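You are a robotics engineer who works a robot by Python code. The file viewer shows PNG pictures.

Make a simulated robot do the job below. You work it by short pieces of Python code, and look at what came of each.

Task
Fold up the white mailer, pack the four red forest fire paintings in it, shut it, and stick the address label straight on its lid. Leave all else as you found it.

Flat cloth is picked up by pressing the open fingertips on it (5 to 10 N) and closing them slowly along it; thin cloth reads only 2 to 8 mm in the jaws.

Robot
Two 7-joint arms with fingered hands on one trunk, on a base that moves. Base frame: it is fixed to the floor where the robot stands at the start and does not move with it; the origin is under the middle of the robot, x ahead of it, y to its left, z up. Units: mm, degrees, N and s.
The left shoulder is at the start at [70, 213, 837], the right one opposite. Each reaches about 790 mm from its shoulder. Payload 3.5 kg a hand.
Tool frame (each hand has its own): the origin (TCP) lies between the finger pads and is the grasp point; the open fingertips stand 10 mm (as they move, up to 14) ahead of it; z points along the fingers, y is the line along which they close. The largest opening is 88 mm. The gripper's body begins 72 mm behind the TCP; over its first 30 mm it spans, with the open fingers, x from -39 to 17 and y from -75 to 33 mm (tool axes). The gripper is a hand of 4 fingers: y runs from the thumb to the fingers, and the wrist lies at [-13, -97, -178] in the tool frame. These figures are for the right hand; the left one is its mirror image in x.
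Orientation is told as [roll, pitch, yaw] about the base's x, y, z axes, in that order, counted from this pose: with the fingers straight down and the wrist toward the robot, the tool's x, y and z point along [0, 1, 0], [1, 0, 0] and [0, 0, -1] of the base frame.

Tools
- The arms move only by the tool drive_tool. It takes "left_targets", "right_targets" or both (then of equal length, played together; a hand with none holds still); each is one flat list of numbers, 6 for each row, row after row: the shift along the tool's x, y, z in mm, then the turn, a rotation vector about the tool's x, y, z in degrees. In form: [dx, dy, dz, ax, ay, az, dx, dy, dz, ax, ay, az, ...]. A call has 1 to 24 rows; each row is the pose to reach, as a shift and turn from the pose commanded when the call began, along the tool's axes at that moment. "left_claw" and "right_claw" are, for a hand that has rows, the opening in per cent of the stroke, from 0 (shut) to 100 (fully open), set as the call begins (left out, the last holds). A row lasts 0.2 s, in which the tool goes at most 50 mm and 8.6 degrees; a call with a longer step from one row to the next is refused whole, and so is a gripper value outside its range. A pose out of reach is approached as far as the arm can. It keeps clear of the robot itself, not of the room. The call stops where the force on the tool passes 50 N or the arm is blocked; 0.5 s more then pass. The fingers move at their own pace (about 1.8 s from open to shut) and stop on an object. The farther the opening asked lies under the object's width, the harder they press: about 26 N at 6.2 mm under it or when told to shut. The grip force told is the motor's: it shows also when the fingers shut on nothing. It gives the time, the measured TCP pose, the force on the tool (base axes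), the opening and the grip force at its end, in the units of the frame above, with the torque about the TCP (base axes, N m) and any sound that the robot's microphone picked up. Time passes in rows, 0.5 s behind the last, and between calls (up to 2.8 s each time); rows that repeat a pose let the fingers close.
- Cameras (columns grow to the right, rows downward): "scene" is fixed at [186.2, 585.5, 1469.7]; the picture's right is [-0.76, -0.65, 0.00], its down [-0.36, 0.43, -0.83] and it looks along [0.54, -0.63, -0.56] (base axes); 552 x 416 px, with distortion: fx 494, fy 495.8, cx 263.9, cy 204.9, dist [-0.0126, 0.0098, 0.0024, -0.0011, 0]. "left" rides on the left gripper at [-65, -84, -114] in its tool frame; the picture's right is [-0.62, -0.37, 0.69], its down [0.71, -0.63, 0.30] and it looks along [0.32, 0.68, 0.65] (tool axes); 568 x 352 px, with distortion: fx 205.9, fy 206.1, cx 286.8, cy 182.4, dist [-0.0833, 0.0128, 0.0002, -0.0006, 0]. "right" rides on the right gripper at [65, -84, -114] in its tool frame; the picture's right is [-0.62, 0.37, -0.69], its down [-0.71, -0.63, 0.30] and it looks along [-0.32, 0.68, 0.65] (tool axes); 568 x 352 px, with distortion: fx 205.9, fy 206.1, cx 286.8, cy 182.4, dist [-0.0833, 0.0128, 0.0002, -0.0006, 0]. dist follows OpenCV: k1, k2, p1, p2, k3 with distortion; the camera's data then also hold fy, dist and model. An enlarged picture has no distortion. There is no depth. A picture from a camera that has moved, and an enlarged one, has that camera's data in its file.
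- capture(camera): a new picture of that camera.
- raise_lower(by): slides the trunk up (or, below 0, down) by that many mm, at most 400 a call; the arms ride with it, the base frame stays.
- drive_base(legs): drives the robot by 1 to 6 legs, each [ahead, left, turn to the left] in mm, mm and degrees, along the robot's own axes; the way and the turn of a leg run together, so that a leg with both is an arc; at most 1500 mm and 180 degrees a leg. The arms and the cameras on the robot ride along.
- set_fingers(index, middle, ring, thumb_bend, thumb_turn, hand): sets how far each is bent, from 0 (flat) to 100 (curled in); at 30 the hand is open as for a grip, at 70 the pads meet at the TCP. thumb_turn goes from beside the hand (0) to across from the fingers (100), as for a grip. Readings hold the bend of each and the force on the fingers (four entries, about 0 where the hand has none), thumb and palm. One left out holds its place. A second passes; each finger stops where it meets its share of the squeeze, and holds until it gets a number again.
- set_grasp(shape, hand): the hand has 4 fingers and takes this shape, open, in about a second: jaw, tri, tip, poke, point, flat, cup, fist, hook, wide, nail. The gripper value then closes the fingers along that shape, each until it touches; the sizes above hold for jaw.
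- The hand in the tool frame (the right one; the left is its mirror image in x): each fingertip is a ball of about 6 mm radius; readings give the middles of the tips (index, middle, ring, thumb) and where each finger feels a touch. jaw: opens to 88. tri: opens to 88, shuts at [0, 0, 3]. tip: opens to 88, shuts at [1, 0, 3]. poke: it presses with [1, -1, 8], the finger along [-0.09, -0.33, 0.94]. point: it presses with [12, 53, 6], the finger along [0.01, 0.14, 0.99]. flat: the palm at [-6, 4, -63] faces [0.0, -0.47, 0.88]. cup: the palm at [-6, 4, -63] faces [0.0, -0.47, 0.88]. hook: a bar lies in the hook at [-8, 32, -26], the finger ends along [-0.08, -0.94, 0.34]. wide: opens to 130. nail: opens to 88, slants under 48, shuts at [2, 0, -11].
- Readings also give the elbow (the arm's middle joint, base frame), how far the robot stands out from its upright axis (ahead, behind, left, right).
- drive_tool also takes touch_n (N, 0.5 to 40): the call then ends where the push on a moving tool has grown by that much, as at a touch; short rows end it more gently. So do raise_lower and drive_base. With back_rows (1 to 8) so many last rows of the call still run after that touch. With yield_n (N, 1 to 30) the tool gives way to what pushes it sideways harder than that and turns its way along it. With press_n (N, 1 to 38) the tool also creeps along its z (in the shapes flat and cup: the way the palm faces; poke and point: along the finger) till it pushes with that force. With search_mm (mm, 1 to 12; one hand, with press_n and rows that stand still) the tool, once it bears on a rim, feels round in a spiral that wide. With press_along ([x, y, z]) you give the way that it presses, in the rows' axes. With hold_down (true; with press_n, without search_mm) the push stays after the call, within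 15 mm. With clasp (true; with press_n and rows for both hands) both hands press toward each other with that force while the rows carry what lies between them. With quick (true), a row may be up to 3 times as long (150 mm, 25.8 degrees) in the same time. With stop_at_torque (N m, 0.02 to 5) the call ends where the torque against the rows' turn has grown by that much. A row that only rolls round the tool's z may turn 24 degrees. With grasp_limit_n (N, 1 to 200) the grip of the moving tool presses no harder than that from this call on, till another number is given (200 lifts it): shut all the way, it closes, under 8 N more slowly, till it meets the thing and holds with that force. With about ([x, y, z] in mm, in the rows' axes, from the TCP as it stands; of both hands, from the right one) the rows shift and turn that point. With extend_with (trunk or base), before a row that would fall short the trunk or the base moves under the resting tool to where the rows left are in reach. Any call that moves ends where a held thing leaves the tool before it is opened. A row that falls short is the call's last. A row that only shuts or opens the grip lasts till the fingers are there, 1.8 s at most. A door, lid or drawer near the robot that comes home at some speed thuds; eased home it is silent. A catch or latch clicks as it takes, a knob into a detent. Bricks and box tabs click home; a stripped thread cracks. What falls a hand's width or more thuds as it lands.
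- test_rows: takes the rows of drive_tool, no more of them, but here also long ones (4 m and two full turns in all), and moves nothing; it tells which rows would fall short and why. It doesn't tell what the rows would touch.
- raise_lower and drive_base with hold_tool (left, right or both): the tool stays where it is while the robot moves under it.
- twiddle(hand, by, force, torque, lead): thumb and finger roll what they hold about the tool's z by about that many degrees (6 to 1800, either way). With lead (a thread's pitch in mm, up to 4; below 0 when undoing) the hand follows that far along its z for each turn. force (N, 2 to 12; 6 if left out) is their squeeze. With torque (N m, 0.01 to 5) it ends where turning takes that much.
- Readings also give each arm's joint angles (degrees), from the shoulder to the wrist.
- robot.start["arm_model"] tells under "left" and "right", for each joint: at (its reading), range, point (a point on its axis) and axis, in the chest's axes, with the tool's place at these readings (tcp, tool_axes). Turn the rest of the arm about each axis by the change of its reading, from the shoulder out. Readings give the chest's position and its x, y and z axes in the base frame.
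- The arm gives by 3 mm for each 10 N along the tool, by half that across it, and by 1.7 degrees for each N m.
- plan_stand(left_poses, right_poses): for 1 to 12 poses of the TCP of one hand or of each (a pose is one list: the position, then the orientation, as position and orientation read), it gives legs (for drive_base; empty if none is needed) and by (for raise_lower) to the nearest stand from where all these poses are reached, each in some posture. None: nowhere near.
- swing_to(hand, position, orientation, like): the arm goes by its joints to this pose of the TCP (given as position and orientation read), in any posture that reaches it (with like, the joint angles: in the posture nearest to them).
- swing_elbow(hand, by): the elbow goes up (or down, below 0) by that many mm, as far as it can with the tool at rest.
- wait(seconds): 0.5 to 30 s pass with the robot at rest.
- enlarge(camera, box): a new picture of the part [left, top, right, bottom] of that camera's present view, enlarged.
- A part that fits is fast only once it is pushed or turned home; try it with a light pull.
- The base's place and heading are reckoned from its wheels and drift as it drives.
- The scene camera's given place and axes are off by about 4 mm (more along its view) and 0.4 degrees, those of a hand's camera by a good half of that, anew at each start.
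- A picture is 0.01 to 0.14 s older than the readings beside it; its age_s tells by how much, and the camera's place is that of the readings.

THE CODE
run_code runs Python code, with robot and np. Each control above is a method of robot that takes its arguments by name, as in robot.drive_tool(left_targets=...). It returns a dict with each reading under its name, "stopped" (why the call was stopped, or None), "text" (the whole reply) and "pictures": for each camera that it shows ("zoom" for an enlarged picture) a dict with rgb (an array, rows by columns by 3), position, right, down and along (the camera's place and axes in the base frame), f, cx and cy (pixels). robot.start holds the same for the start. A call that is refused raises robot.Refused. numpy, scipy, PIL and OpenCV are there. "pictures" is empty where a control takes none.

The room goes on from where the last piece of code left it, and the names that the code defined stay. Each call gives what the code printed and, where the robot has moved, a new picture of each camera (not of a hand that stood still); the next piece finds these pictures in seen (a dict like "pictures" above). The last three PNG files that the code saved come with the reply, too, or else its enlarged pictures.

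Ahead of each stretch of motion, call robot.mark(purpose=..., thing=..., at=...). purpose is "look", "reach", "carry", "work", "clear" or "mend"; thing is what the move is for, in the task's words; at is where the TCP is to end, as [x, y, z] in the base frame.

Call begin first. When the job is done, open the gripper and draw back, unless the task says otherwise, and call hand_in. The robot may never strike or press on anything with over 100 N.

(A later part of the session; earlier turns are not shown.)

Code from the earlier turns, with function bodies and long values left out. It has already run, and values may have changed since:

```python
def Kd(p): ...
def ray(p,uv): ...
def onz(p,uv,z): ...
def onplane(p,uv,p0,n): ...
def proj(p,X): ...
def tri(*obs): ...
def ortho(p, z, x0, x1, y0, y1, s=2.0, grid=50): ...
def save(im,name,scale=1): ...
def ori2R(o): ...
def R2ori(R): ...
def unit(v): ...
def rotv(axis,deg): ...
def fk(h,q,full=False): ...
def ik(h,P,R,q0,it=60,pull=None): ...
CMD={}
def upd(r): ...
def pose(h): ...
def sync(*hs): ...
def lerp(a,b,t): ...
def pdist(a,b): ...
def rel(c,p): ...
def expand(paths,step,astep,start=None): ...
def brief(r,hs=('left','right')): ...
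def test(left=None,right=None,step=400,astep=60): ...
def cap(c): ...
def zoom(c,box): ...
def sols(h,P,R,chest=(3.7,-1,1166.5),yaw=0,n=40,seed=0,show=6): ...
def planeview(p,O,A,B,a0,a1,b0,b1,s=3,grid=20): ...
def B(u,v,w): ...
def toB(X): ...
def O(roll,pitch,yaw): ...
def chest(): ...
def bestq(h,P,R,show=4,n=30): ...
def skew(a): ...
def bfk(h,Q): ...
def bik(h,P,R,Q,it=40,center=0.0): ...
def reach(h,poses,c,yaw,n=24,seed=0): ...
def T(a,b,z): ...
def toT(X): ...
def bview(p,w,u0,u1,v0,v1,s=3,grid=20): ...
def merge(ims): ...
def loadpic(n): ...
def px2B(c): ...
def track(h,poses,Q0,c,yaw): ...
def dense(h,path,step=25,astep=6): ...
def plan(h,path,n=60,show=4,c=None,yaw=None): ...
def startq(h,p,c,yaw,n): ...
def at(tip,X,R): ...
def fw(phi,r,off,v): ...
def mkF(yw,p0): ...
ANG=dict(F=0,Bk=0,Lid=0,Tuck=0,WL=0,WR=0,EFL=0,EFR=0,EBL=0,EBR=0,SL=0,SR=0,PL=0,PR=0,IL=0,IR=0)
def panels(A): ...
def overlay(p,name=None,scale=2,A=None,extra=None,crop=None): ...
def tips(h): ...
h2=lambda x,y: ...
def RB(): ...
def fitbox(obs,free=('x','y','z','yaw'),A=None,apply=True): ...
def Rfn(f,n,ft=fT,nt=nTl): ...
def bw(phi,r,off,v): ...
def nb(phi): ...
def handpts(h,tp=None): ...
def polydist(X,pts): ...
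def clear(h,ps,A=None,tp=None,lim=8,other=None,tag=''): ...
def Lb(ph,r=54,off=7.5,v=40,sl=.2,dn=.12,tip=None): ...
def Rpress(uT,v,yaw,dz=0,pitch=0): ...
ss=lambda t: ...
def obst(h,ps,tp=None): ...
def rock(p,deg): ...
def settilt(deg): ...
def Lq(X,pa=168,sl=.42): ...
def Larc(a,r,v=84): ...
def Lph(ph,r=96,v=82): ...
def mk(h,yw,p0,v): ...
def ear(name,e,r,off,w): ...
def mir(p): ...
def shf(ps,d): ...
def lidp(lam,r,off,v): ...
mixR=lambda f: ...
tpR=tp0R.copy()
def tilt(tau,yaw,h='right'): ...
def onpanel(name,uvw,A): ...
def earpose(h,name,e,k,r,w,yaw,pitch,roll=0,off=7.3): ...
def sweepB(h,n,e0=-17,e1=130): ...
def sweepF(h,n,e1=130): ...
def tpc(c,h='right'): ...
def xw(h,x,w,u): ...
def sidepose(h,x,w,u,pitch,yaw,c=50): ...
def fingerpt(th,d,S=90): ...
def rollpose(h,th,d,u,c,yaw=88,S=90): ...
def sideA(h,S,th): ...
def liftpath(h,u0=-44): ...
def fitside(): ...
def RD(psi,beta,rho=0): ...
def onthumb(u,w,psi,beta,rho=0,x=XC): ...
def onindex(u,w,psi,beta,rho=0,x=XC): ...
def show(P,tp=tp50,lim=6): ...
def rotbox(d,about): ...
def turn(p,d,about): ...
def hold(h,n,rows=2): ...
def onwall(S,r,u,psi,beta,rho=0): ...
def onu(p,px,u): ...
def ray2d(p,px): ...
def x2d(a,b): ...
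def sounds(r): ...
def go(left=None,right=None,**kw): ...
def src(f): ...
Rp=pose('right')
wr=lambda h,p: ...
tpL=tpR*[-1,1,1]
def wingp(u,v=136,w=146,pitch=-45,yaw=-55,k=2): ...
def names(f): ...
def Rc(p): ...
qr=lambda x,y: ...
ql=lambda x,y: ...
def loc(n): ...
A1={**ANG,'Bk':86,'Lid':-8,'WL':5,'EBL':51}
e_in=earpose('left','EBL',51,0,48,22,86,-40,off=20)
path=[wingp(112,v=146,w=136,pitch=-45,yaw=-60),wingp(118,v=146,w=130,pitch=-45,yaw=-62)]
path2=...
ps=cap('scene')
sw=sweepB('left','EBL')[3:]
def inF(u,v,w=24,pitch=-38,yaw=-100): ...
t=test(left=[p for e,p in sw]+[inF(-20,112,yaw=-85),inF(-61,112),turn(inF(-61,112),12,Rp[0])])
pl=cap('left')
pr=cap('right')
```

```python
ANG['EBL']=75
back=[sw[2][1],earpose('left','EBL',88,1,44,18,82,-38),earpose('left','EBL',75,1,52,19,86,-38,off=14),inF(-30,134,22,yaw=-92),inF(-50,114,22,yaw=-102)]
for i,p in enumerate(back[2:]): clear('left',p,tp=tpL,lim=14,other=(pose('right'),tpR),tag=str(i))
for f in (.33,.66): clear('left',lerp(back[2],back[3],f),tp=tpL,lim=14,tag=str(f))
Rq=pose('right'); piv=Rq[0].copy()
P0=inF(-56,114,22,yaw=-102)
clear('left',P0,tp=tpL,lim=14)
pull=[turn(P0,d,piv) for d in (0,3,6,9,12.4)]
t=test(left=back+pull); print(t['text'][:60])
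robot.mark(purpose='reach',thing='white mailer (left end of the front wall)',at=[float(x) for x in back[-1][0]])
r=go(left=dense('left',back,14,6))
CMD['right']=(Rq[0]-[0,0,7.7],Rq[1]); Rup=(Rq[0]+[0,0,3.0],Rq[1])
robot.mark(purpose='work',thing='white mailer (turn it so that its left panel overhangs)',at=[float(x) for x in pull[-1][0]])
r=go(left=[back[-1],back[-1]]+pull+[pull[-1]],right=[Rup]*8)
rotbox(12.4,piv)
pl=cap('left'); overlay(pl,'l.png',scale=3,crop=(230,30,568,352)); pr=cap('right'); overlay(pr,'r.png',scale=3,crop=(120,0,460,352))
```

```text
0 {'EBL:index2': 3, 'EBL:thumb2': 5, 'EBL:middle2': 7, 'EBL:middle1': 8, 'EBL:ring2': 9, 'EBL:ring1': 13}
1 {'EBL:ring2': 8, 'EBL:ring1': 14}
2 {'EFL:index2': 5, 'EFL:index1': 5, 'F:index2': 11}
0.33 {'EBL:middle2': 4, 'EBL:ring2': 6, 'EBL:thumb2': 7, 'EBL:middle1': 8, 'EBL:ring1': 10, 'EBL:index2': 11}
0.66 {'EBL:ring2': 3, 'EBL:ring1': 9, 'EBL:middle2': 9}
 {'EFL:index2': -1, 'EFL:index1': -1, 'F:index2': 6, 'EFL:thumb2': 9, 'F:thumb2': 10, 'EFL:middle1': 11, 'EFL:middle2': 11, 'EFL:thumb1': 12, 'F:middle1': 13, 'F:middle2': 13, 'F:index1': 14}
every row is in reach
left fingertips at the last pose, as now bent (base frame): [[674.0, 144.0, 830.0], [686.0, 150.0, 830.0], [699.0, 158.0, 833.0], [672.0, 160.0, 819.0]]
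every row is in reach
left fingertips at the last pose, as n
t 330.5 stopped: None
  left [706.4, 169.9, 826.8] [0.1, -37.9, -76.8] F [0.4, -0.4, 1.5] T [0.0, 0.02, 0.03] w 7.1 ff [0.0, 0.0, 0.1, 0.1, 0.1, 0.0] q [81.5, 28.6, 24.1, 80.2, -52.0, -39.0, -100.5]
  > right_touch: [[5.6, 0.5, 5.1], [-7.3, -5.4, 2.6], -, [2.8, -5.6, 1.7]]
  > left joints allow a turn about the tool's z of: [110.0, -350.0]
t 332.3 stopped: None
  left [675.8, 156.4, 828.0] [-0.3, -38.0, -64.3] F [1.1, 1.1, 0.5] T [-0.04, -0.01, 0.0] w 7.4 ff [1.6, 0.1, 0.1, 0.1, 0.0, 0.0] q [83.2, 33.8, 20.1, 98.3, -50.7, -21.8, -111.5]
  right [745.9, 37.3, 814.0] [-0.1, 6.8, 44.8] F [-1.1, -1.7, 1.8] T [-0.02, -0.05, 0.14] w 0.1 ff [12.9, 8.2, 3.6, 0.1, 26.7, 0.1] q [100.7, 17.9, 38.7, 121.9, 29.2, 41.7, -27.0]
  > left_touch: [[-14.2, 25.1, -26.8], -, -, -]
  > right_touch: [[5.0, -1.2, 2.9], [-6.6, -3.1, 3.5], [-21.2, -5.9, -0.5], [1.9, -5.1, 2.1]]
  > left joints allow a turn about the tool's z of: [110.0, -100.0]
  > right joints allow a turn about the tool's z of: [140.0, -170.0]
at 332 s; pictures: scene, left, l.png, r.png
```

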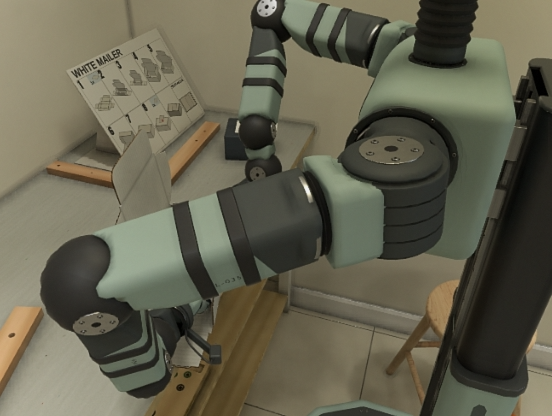

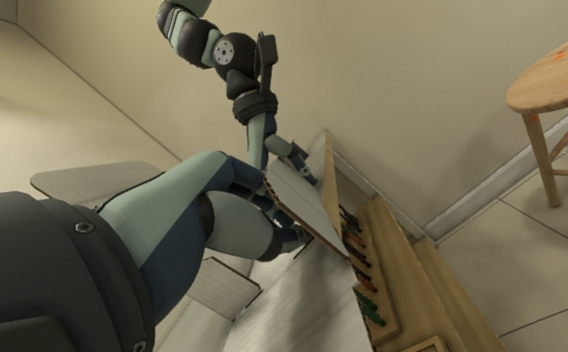

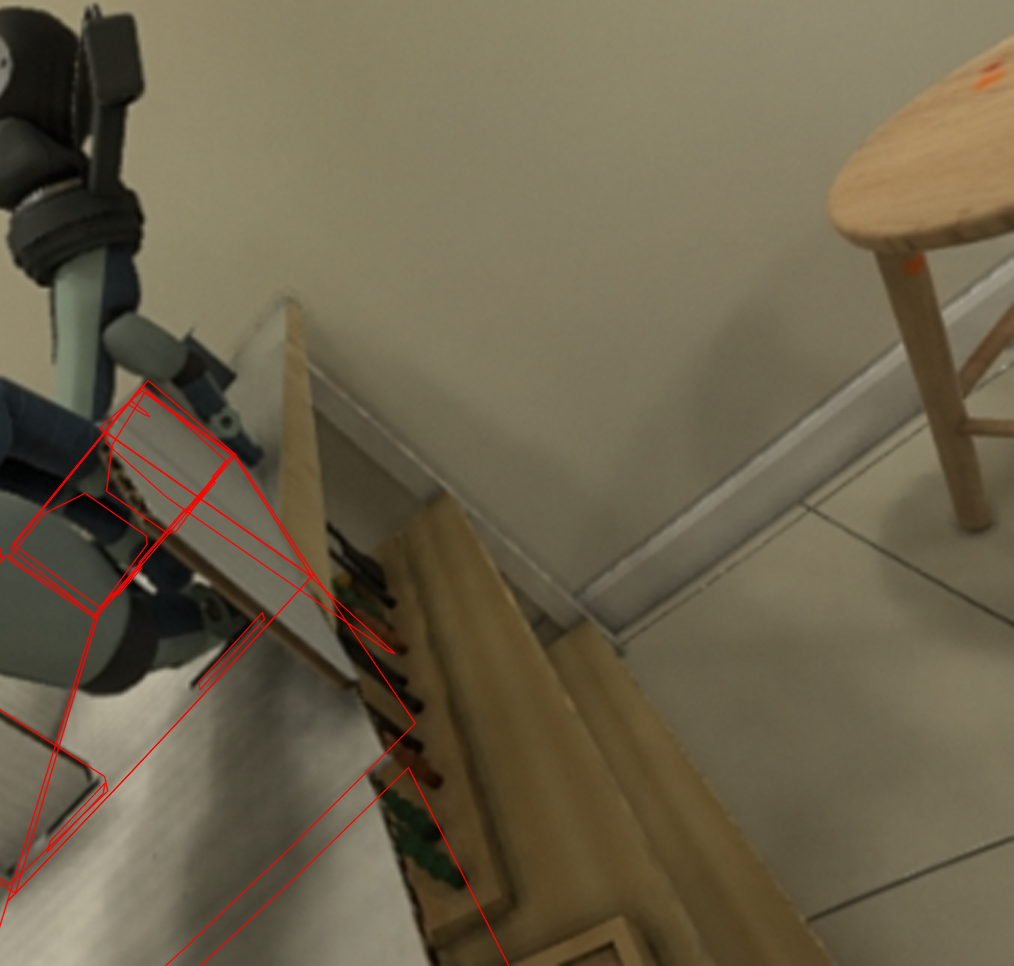

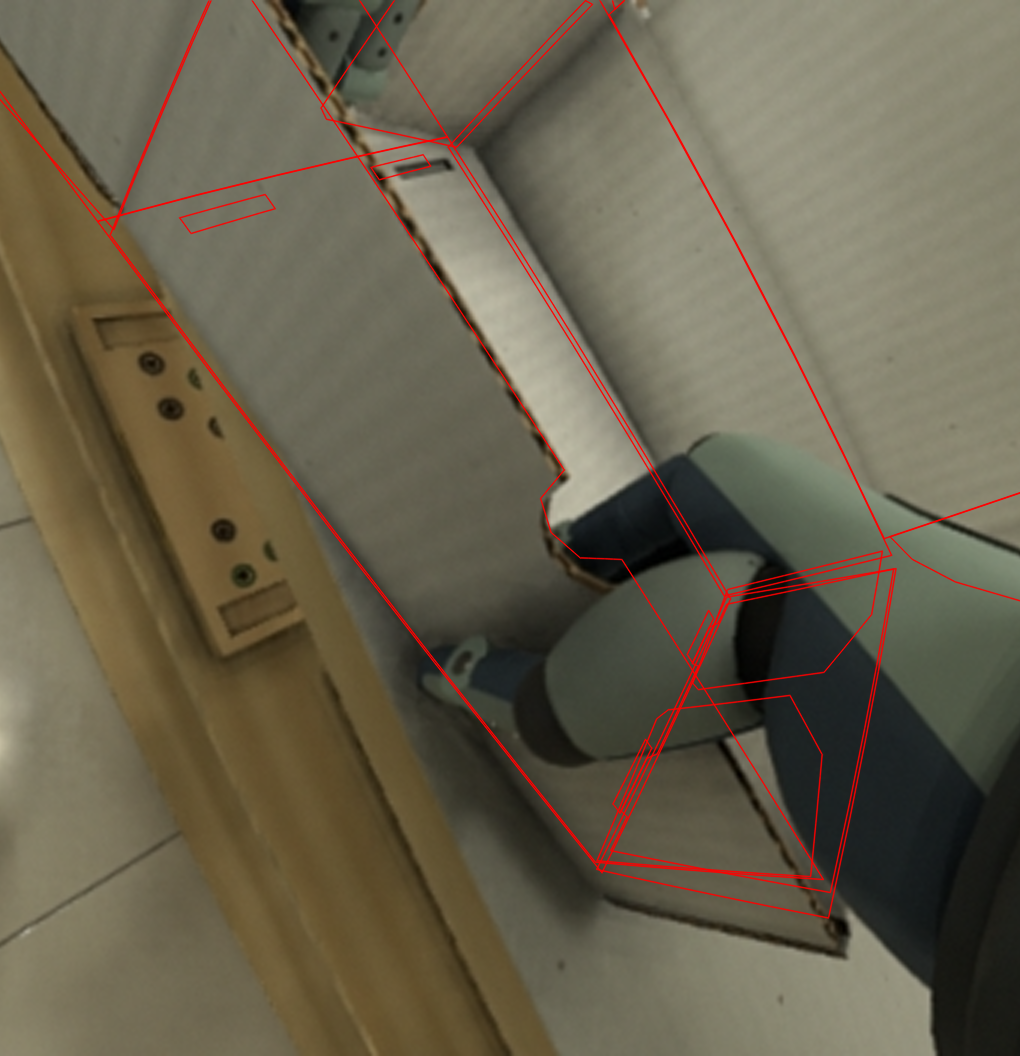

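```python
robot.mark(purpose='work',thing='white mailer (hold it down)',at=[float(x) for x in piv])
r=hold('right',24,4); brief(r,('right',))
pl=cap('left'); save(pl['rgb'][150:352,150:420],'l.png',4); pr=cap('right'); ps=cap('scene'); overlay(ps,'s.png',scale=4,crop=(60,90,300,400))
print('slots',loc('slot1L').tolist(),loc('slot2L').tolist(),loc('SL').tolist(),loc('IL').tolist(),loc('EFL').tolist())
```

```text
t 333.5 stopped: None
  right [746.9, 37.5, 811.8] [0.1, 6.5, 44.7] F [-3.1, -5.2, 25.8] T [0.0, 0.05, 0.09] w 0.1 ff [20.9, 5.0, 2.0, 0.0, 30.0, 0.1] q [100.2, 17.9, 38.5, 121.0, 28.0, 41.6, -27.9]
  > left_mean force: [1.62, 1.14, 0.38]
  > left_touch: [[-12.1, 18.3, -7.7], -, -, -]
  > right_mean force: [-2.49, -4.36, 18.67]
  > right_touch: [[4.8, -1.8, 4.3], [-9.6, -4.3, 0.6], [-20.9, -8.7, 0.0], [2.0, -6.0, 2.3]]
  > right joints allow a turn about the tool's z of: [130.0, -170.0]
slots [[21.5, 98.8, 0.0], [48.5, 98.8, 0.0], [48.5, 103.2, 0.0], [21.5, 103.2, 0.0]] [[-21.5, 98.8, 0.0], [-48.5, 98.8, 0.0], [-48.5, 103.2, 0.0], [-21.5, 103.2, 0.0]] [[-67.0, 107.5, 0.0], [-67.5, 176.3, 0.0], [67.5, 176.3, 0.0], [67.0, 107.5, 0.0]] [[-63.0, 182.0, 0.0], [-60.5, 249.0, 0.0], [-48.0, 249.0, 0.0], [-46.0, 252.5, 0.0], [-24.0, 252.5, 0.0], [-22.0, 249.0, 0.0], [22.0, 249.0, 0.0], [24.0, 252.5, 0.0], [46.0, 252.5, 0.0], [48.0, 249.0, 0.0], [60.5, 249.0, 0.0], [63.0, 182.0, 0.0]] [[-69.5, 104.0, -0.0], [-69.5, 162.0, -0.0], [-73.0, 166.0, -0.0], [-118.0, 166.0, -0.0], [-131.0, 141.0, 0.0], [-133.0, 104.0, -0.0]]
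at 333 s; pictures: scene, l.png, s.png
```

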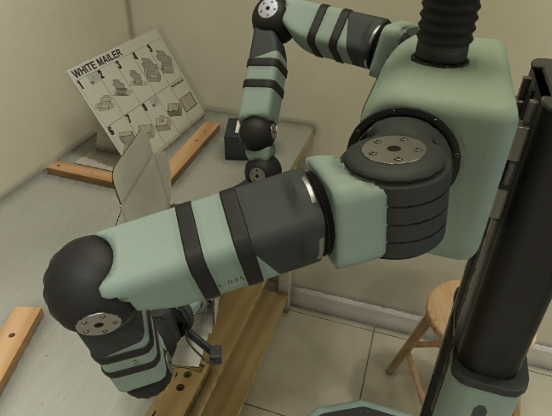

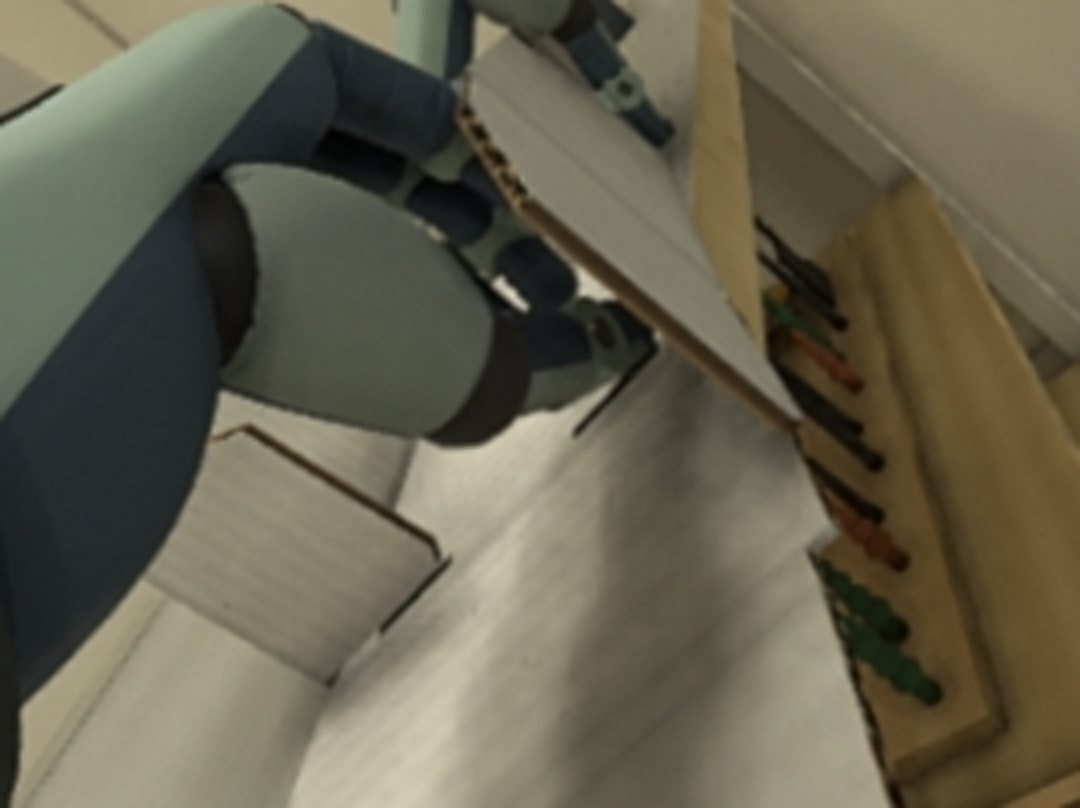

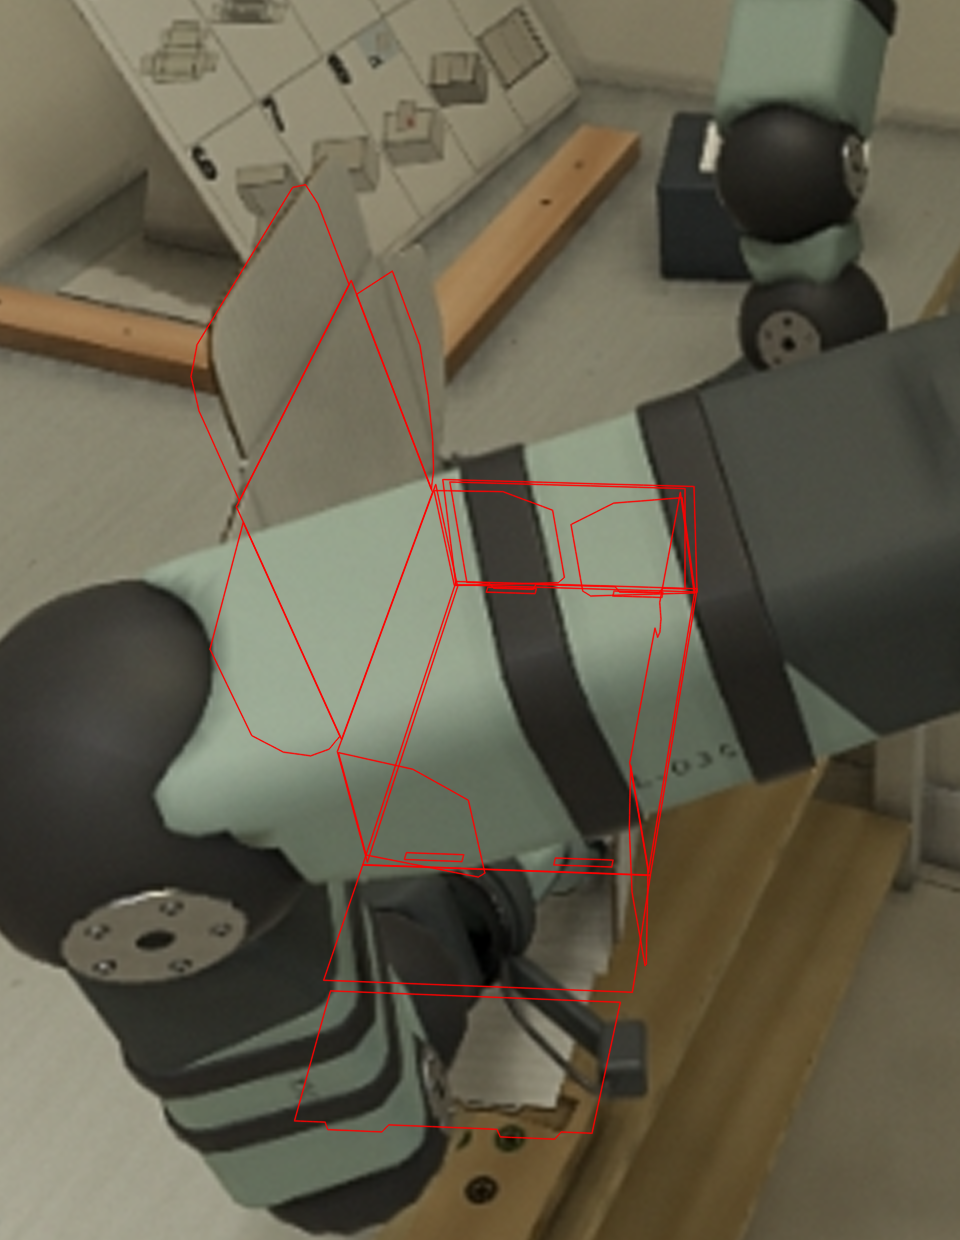

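```python
q=lambda x,y:(150+x/4-.37,150+y/4-.37)
obs=[(pl,'floor',(-21.5,101),q(575,436)),(pl,'floor',(-48.5,101),q(657,345)),(pl,'floor',(21.5,101),q(450,558)),(pl,'SL',(-67.5,176.3),q(835,535)),(pl,'IL',(-63,182),q(810,550)),(pl,'floor',(68,104),q(328,685)),(pl,'IL',[(-63,182),(-60.5,249)],q(885,800))]
fitbox(obs,free=('x','y','yaw'),apply=False)
fitbox(obs,free=('x','y','z','yaw'),apply=False)
print(toB(pose('right')[0]))
```

```text
{'x': 785.2, 'y': 91.6, 'yaw': 34.5} res [1.  0.5 0.3 2.3 2.5 1.  0. ]
{'x': 785.2, 'y': 91.6, 'z': 802.8, 'yaw': 34.5} res [1.  0.5 0.3 2.3 2.5 1.  0. ]
[-66.25784377 -24.03273172   9.00001   ]
at 333 s; pictures: none, as the robot has not moved
```

```python
fitbox(obs,free=('x','y','yaw')); ANG.update({'EBL':76,'EFL':-2,'F':91})
print('corner a',toT(B(-60.5,249,0)),toT(B(-67,176,0)))
tp50L=tpc(50,'left')
for u0 in (-44,-48,-52):
    lp=liftpath('left',u0)
    for (S,th),p in lp[:3]:
        clear('left',p,A={**ANG,'SL':S,'PL':th/2,'IL':th/2,'EFL':72},tp=tp50L,lim=12,other=(pose('right'),tpR),tag='u0 %d S%d %s'%(u0,S,toT((tp50L@p[1].T+p[0])[2]).round()))
swF=sweepF('left','EFL')
around=[inF(-50,135,24,yaw=-96),inF(-52,182,26,yaw=-86),at(tpL[2],B(-72,186,26),O(0,-35,-70)),swF[0][1]]
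for i,p in enumerate(around): clear('left',p,tp=tpL,lim=14,other=(pose('right'),tpR),tag='a%d'%i)
for f in(.33,.66): clear('left',lerp(around[1],around[2],f),tp=tpL,lim=14,tag='a1-2'); clear('left',lerp(around[2],around[3],f),tp=tpL,lim=14,tag='a2-3')
for e,p in swF: clear('left',p,A={**ANG,'EFL':e},tp=tpL,lim=8,other=(pose('right'),tpR),tag='e%d %s'%(e,obst('left',p,tpL)))
t=test(left=around+[p for e,p in swF[1:]]); print(t['text'][:200])
```

```text
{'x': 785.2, 'y': 91.6, 'yaw': 34.5} res [1.  0.5 0.3 2.3 2.5 1.  0. ]
corner a [649.16673559  25.2842058  802.79999   ] [659.15131494 -47.32129106 802.79999   ]
u0 -44 S0 [666.  57. 788.] {'IL:index2': 12}
u0 -44 S0 [676.  29. 787.] {'IL:middle2': -8, 'IL:ring2': -5, 'IL:index2': -2, 'IL:index1': 5, 'IL:middle1': 9, 'IL:ring1': 10}
u0 -44 S10 [680.  14. 824.] {'IL:middle2': -7, 'IL:ring2': -7, 'IL:index2': -5, 'IL:ring1': 3, 'IL:index1': 4, 'IL:middle1': 6}
u0 -48 S0 [662.  56. 788.] {}
u0 -48 S0 [672.  28. 787.] {'IL:middle2': -8, 'IL:ring2': -5, 'IL:index2': 1, 'IL:middle1': 9, 'IL:index1': 9, 'IL:ring1': 10}
u0 -48 S10 [676.  14. 824.] {'IL:middle2': -7, 'IL:ring2': -7, 'IL:index2': -2, 'IL:ring1': 3, 'IL:middle1': 6, 'IL:index1': 8}
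u0 -52 S0 [658.  55. 788.] {}
u0 -52 S0 [668.  28. 787.] {'IL:middle2': -8, 'IL:ring2': -5, 'IL:index2': 5, 'IL:middle1': 9, 'IL:ring1': 10}
u0 -52 S10 [672.  13. 824.] {'IL:middle2': -7, 'IL:ring2': -7, 'IL:index2': 0, 'IL:ring1': 3, 'IL:middle1': 6, 'IL:index1': 11}
a0 {'EFL:index2': 6, 'EFL:index1': 6}
a1 {}
a2 {'EFL:ring2': 13}
a3 {'EFL:ring2': 11, 'EFL:ring1': 13}
a1-2 {'EFL:index2': 8, 'EFL:thumb2': 11}
a2-3 {'EFL:ring2': 5, 'EFL:ring1': 11, 'EFL:middle2': 14}
a1-2 {'EFL:middle2': 10, 'EFL:thumb2': 11, 'EFL:index2': 13}
a2-3 {'EFL:ring2': 6, 'EFL:ring1': 10}
e0 (99, '') {}
e10 (99, '') {'EFL:ring2': 2, 'EFL:ring1': 4}
e35 (99, '') {'EFL:ring2': 0, 'EFL:ring1': 3}
e62 (99, '') {'EFL:ring2': 0, 'EFL:ring1': 3, 'EFL:middle2': 4, 'EFL:middle1': 6, 'EFL:thumb2': 7}
e90 (99, '') {'EFL:ring2': -1, 'EFL:index2': 0, 'EFL:middle1': 0, 'EFL:middle2': 0, 'EFL:thumb2': 0, 'EFL:ring1': 2, 'EFL:index1': 8}
e112 (99, '') {'EFL:index2': 0, 'EFL:thumb2': 2, 'EFL:middle1': 4, 'EFL:middle2': 4, 'EFL:ring2': 6}
e130 (99, '') {'EFL:index2': 0, 'EFL:thumb2': 3, 'EFL:middle1': 7, 'EFL:middle2': 7, 'EFL:index1': 7}
every row is in reach
left fingertips at the last pose, as now bent (base frame): [[721.0, 133.0, 823.0], [733.0, 139.0, 823.0], [746.0, 146.0, 826.0], [719.0, 149.0, 811.0]]
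every row is in reach
left fingertips at the last pose, as now bent (base frame): [[721.0, 133.0, 823.0], [733.0, 139.0, 823.0], [746.0, 146.0, 826.0], [719.0, 149.0, 811.0]]
at 333 s; pictures: scene
```

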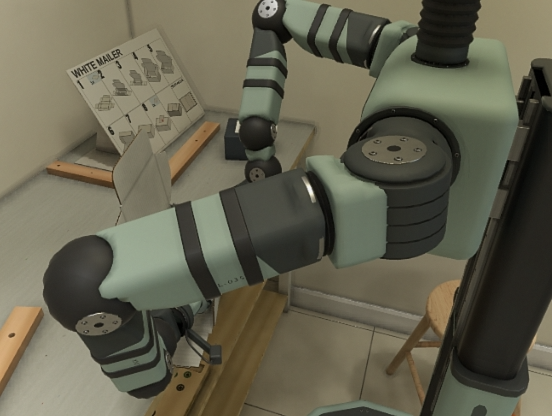

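```python
around=[inF(-49,135,24,yaw=-96),inF(-52,184,26,yaw=-86),at(tpL[2],B(-84,188,26),O(0,-35,-70)),swF[0][1]]
robot.mark(purpose='work',thing='white mailer (fold the left front ear in)',at=[float(x) for x in swF[-1][1][0]])
r=go(left=dense('left',around,28,7))
print(r['left_finger forces'])
r=go(left=dense('left',[p for e,p in swF[1:]],13,7)+[swF[-1][1]]*8)
A={**ANG,'EFL':130}
pl=cap('left'); overlay(pl,'l.png',scale=3,crop=(150,30,490,352),A=A); pr=cap('right'); overlay(pr,'r.png',scale=3,crop=(120,0,460,352),A=A)
```

```text
t 335.5 stopped: None
  left [613.1, 149.3, 827.5] [-0.2, -34.8, -27.6] F [0.4, 0.0, 0.4] T [-0.02, -0.05, 0.04] w 7.9 ff [0.0, 0.0, 0.1, 0.0, 0.0, 0.0] q [62.7, 43.6, 23.9, 124.9, -70.7, 13.7, -142.7]
  > right_touch: [[4.4, -1.9, 3.2], [-8.9, -4.8, 0.9], [-20.8, -8.4, 0.4], [2.5, -5.7, 2.2]]
  > left joints allow a turn about the tool's z of: [120.0, -90.0]
[0.0, 0.0, 0.1, 0.0, 0.0, 0.0]
t 339.8 stopped: None
  left [722.7, 143.0, 820.5] [0.0, -38.1, -65.4] F [0.4, 0.9, -0.2] T [0.01, 0.0, 0.02] w 7.1 ff [0.6, 0.0, 0.1, 0.1, 0.0, 0.0] q [80.2, 28.6, 26.2, 87.6, -49.2, -23.5, -104.0]
  > left_mean force: [0.03, 0.45, 0.01]
  > left_touch: [[-8.8, 15.2, 5.4], -, -, -]
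  > right_mean force: [-2.51, -3.5, 23.15]
  > right_touch: [[5.3, -2.5, 4.2], [-8.8, -6.5, 0.9], [-20.3, -6.9, 0.1], [1.9, -6.2, 1.7]]
  > left joints allow a turn about the tool's z of: [120.0, -100.0]
  resync left
at 340 s; pictures: scene, left, l.png, r.png
```

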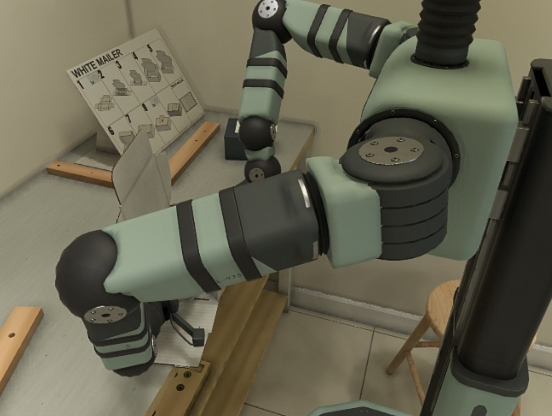

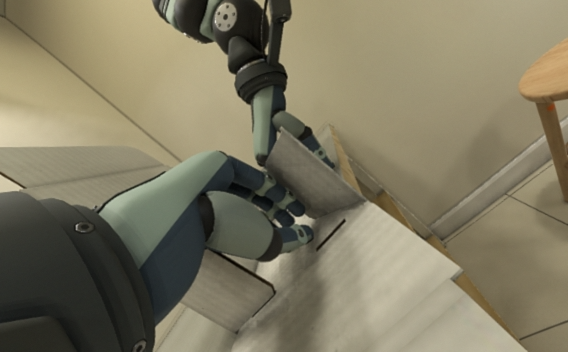

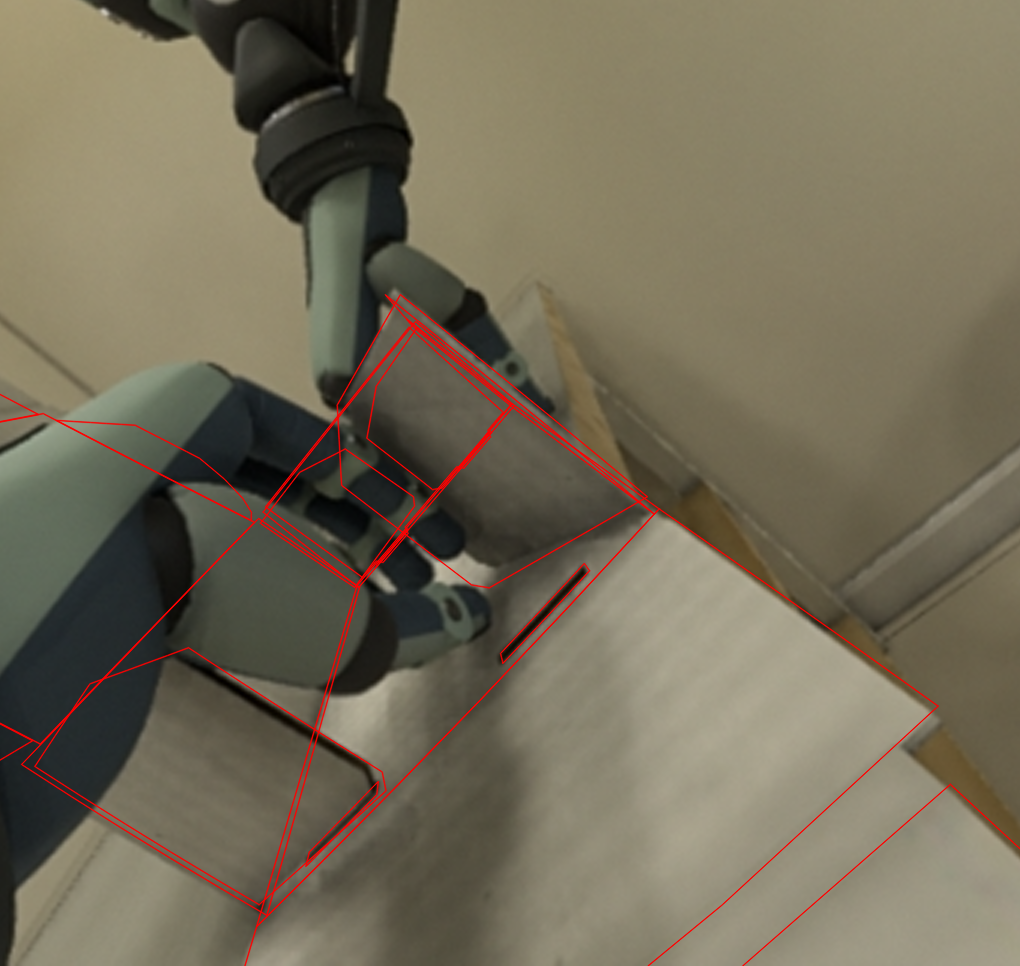

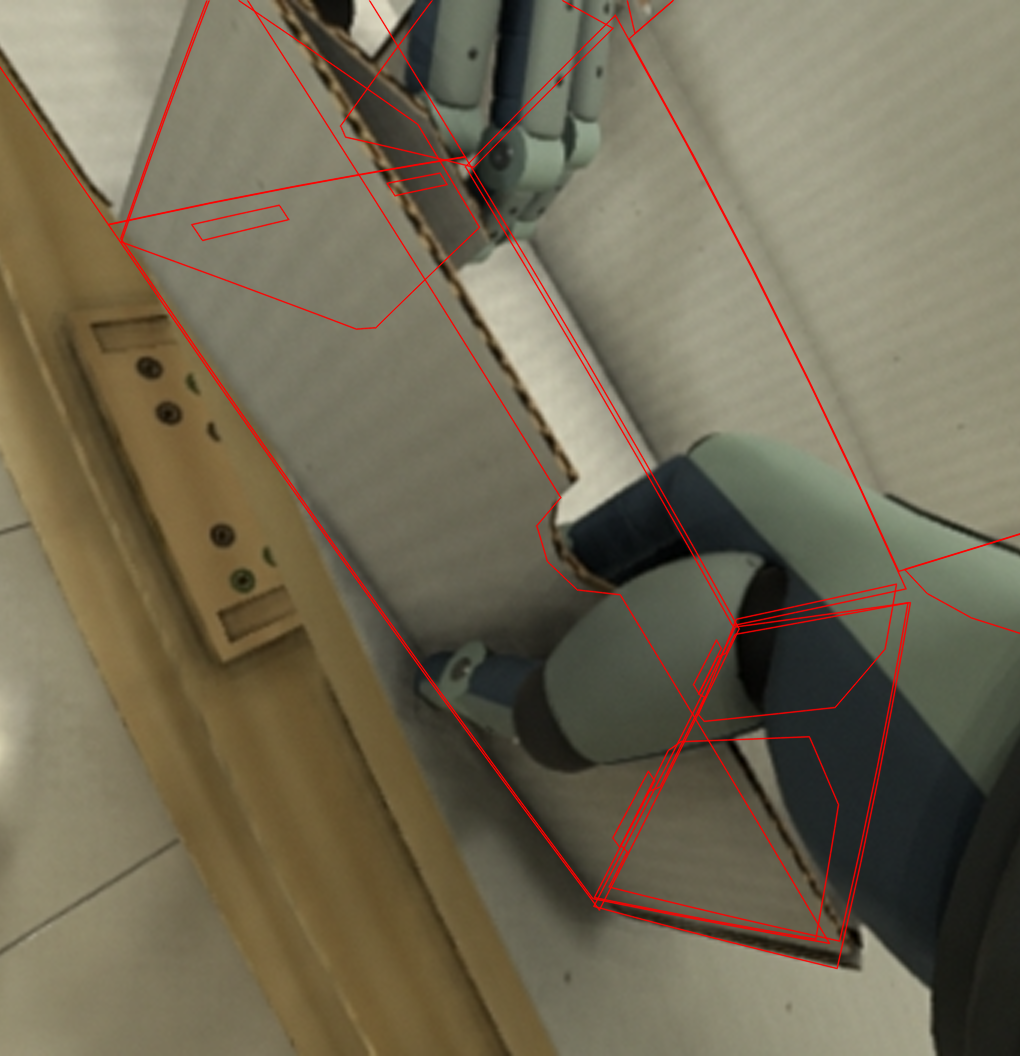

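```python
ANG['EFL']=72
out1=[swF[5][1],earpose('left','EFL',88,1,42,18,85,-35),earpose('left','EFL',72,1,50,21,80,-37,off=18)]
lp=liftpath('left',-47)
lp[0]=((0,0),sidepose('left',-165,-21,-51,-58,62)); lp[1]=((0,0),sidepose('left',-131,-21,-47,-58,62))
out2=[sidepose('left',-85,62,-30,-45,74),sidepose('left',-165,55,-45,-54,66),sidepose('left',-172,10,-50,-58,62),lp[0][1]]
for i,p in enumerate(out1[2:]): clear('left',p,tp=tpL,lim=14,tag='o%d'%i)
for i,p in enumerate(dense('left',out1+out2,25,7)[-12:]): clear('left',p,tp=tp50L,lim=14,tag='p%d %s %s'%(i,toB(tp50L@p[1].T+p[0])[[1,3]].round().tolist(),obst('left',p,tp50L)))
Rn=pose('right')
for (S,th),p in lp[1:]: clear('left',p,A=sideA('left',S,th),tp=tp50L,lim=8,other=(Rn,tpR),tag='S%d'%S)
rl=[(th,rollpose('left',th,d,-10,50,89)[2]) for th,d in((60,33),(80,33),(100,34),(118,37))]
for th,p in rl: clear('left',p,A=sideA('left',90,th),tp=tp50L,lim=8,other=(Rn,tpR),tag='th%d'%th)
fin=[sidepose('left',46,49,-10,-19,89.5),sidepose('left',49,38,-10,-8,90)]
for th,p in zip((135,148),fin): clear('left',p,A=sideA('left',90,th),tp=tp50L,lim=30,other=(Rn,tpR),tag='th%d'%th)
t=test(left=out2+[p for s,p in lp[1:]]+[p for s,p in rl]+fin); print(t['text'][:200])
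```

```text
o0 {'EFL:ring2': 7, 'EFL:middle2': 11, 'EFL:ring1': 12, 'SL:index2': 12, 'EFL:middle1': 13, 'EFL:thumb2': 13, 'SL:middle2': 13, 'EFL:index2': 14}
p0 [[-24.0, 133.0, 42.0], [-42.0, 176.0, 6.0]] (99, '') {'SL:thumb2': 0, 'IL:thumb2': 2, 'table:thumb2': 3, 'EFL:middle2': 8, 'EFL:ring2': 8, 'EFL:index2': 10}
p1 [[-26.0, 153.0, 49.0], [-45.0, 194.0, 11.0]] (99, '') {'IL:thumb2': 5}
p2 [[-28.0, 173.0, 55.0], [-48.0, 212.0, 16.0]] (99, '') {'IL:thumb2': 10}
p3 [[-30.0, 192.0, 62.0], [-51.0, 230.0, 22.0]] (99, '') {}
p4 [[-34.0, 212.0, 60.0], [-55.0, 247.0, 18.0]] (99, '') {'IL:thumb2': 12}
p5 [[-37.0, 232.0, 59.0], [-60.0, 265.0, 15.0]] (99, '') {}
p6 [[-41.0, 252.0, 57.0], [-64.0, 282.0, 12.0]] (99, '') {}
p7 [[-45.0, 272.0, 55.0], [-68.0, 300.0, 9.0]] (99, '') {}
p8 [[-47.0, 276.0, 33.0], [-71.0, 301.0, -15.0]] (99, '') {}
p9 [[-50.0, 279.0, 10.0], [-74.0, 302.0, -39.0]] (99, '') {}
p10 [[-50.0, 276.0, -6.0], [-74.0, 299.0, -54.0]] (99, '') {'IL:index2': 14}
p11 [[-51.0, 272.0, -21.0], [-75.0, 295.0, -70.0]] (99, '') {}
S0 {'IL:middle2': -6, 'IL:ring2': -2, 'IL:index2': 2, 'IL:middle1': 5, 'IL:ring1': 7, 'IL:index1': 7}
S10 {'IL:middle2': -7, 'IL:ring2': -7, 'IL:index2': -3, 'IL:ring1': 3, 'IL:middle1': 6, 'IL:index1': 7}
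S28 {'IL:middle1': -2, 'IL:middle2': -2, 'IL:index2': 1, 'IL:ring1': 5, 'IL:ring2': 5, 'IL:index1': 7}
S46 {'IL:index2': -4, 'IL:middle2': 0, 'IL:ring2': 6}
S66 {'IL:index2': -5, 'IL:middle2': -3, 'IL:ring2': 1}
S88 {'IL:index2': -5, 'IL:middle2': -4, 'IL:ring2': -1, 'SL:thumb2': 4}
th60 {'SL:thumb2': 0, 'IL:index2': 0, 'IL:middle2': 0, 'IL:ring2': 2, 'EFL:thumb2': 4}
th80 {'SL:thumb2': 0, 'IL:index2': 0, 'IL:middle2': 0, 'IL:ring2': 2, 'EFL:thumb2': 4}
th100 {'SL:thumb2': 0, 'IL:index2': 0, 'IL:middle2': 0, 'IL:ring2': 1, 'EFL:thumb2': 4}
th118 {'SL:thumb2': 0, 'IL:index2': 0, 'IL:middle2': 0, 'IL:ring2': 1, 'EFL:thumb2': 4}
th135 {'SL:thumb2': 2, 'EFL:thumb2': 5, 'SL:thumb1': 7, 'IL:index2': 7, 'IL:middle2': 7, 'IL:ring2': 7, 'IL:thumb1': 12, 'IL:thumb2': 13, 'EFL:thumb1': 14, 'EBL:thumb2': 23, 'IL:index1': 25, 'floor:thumb2': 26, 'table:thumb2': 27, 'EBL:thumb1': 29, 'hand:middle1/palm': 49}
th148 {'SL:thumb2': 0, 'SL:thumb1': 0, 'EFL:thumb2': 4, 'IL:thumb1': 4, 'IL:thumb2': 6, 'EFL:thumb1': 8, 'IL:index2': 13, 'IL:middle2': 13, 'IL:ring2': 14, 'EBL:thumb2': 22, 'floor:thumb2': 26, 'EBL:thumb1': 26, 'table:thumb2': 27, 'F:index2': 30, 'F:index1': 30, 'hand:middle1/palm': 39}
every row is in reach
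left fingertips at the last pose, as now bent (base frame): [[719.0, 142.0, 837.0], [731.0, 150.0, 837.0], [743.0, 158.0, 841.0], [713.0, 160.0, 835.0]]
every row is in reach
left fingertips at the last pose, as now bent (base frame): [[719.0, 142.0, 837.0], [731.0, 150.0, 837.0], [743.0, 158.0, 841.0], [713.0, 160.0, 835.0]]
at 340 s; pictures: scene
```

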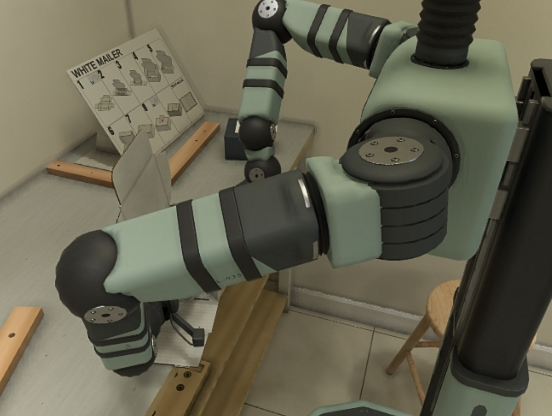

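```python
out2[0]=sidepose('left',-85,66,-30,-45,74); out2[1]=sidepose('left',-165,58,-45,-54,66)
robot.mark(purpose='reach',thing='white mailer (left side panel)',at=[float(x) for x in lp[1][1][0]])
r=go(left=dense('left',out1,16,7),quiet=True)
r=go(left=dense('left',out2,32,7),left_claw=50)
pl=cap('left'); overlay(pl,'l.png',scale=3,crop=(200,0,540,352)); print(toB(tips('left')).round(1))
```

```text
off left 3.1 0.2
t 343.5 stopped: None
  left [566.0, 287.9, 760.4] [-0.1, -57.9, -27.6] F [0.0, 0.1, 0.1] T [0.0, 0.0, -0.04] w 41.9 ff [0.0, 0.0, 0.1, 0.1, 0.0, 0.0] q [14.2, 50.2, 74.0, 65.9, -83.2, -38.2, -104.3]
  > right_touch: [[5.1, -1.7, 3.7], [-8.4, -6.2, 1.5], [-21.4, -8.9, -0.2], [2.9, -5.8, 2.2]]
  > left joints allow a turn about the tool's z of: [80.0, -140.0]
  resync left
[[-65.5 268.1 -20.5]
 [-53.6 275.  -20.1]
 [-41.1 283.1 -17.5]
 [-75.7 297.2 -67.4]]
at 343 s; pictures: scene, left, l.png
```

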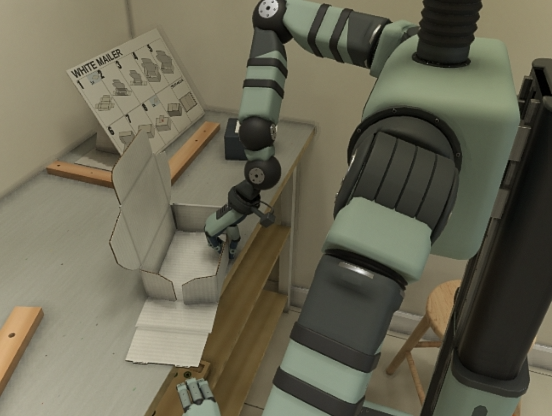

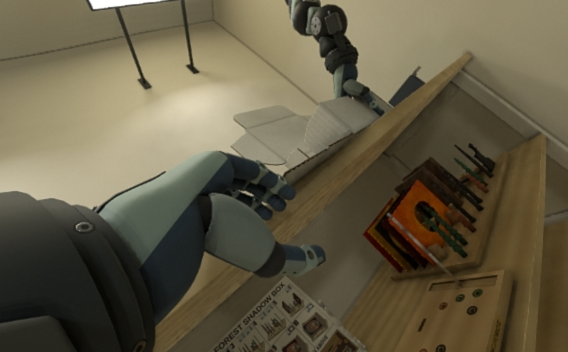

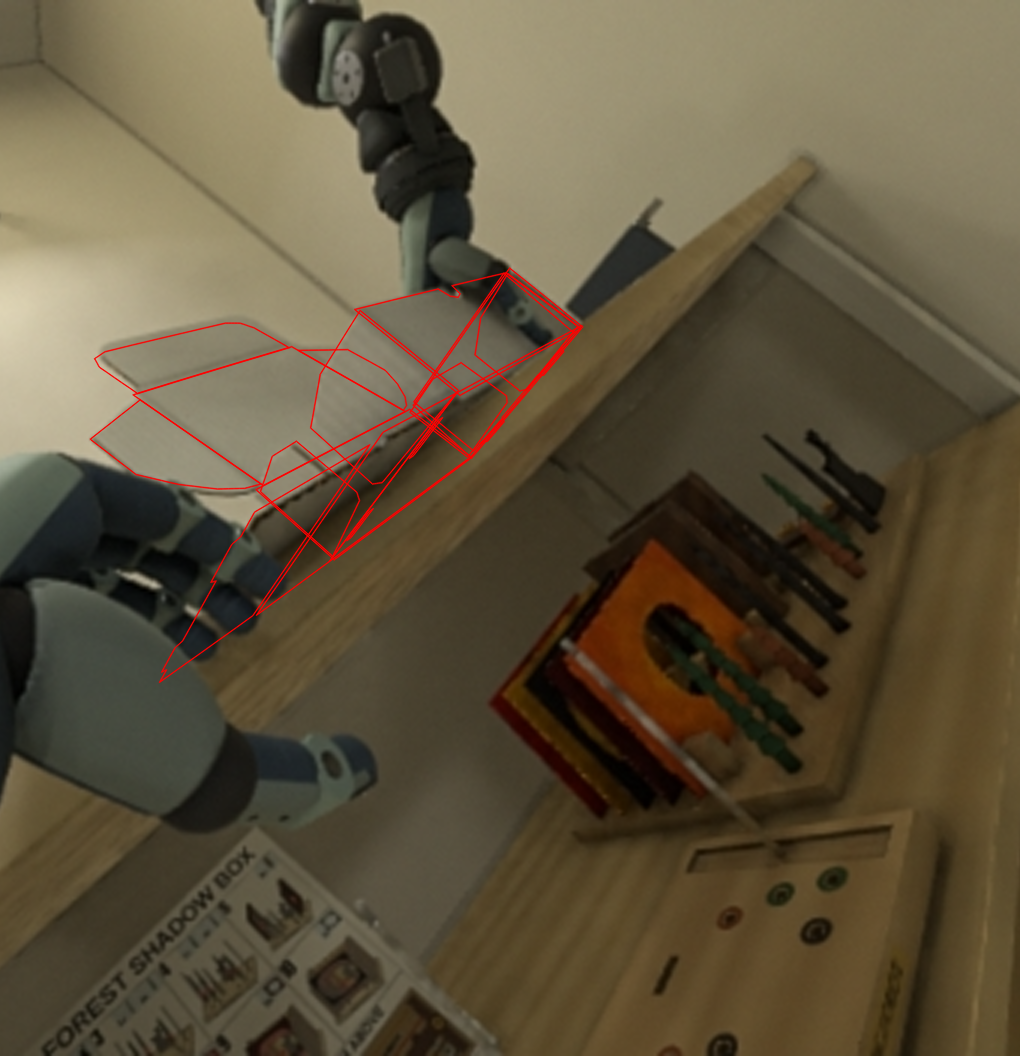

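```python
robot.mark(purpose='work',thing='white mailer (raise the left side wall)',at=[float(x) for x in lp[-1][1][0]])
r=go(left=dense('left',[p for s,p in lp[1:]],13,5))
A=sideA('left',86,42)
pl=cap('left'); overlay(pl,'l.png',scale=3,crop=(150,0,490,352),A=A); pr=cap('right'); overlay(pr,'r.png',scale=3,crop=(120,0,460,250),A=A)
z=zoom('scene',[100,150,280,330]); save(z['rgb'],'s.png',1)
print(toB(tips('left')).round(1))
```

```text
t 347.9 stopped: None
  left [696.0, 160.1, 878.6] [0.2, -60.3, -51.6] F [-1.7, 1.7, 1.1] T [-0.06, -0.06, 0.01] w 44.5 ff [0.0, 3.0, 0.0, 0.0, 0.0, 0.0] q [50.2, 52.0, 66.8, 98.6, -40.8, -34.7, -122.2]
  > left_touch: [-, [4.0, 26.0, 9.5], -, -]
  > right_touch: [[5.7, -2.2, 5.4], [-8.1, -5.4, 0.9], [-21.5, -8.1, 0.1], [2.1, -5.5, 2.2]]
  > left joints allow a turn about the tool's z of: [100.0, -110.0]
[[-38.5  88.7 100.5]
 [-24.4  91.2  97.3]
 [-10.1  94.  101.4]
 [-35.4 118.6  49.6]]
at 348 s; pictures: scene, left, l.png, r.png, s.png
```

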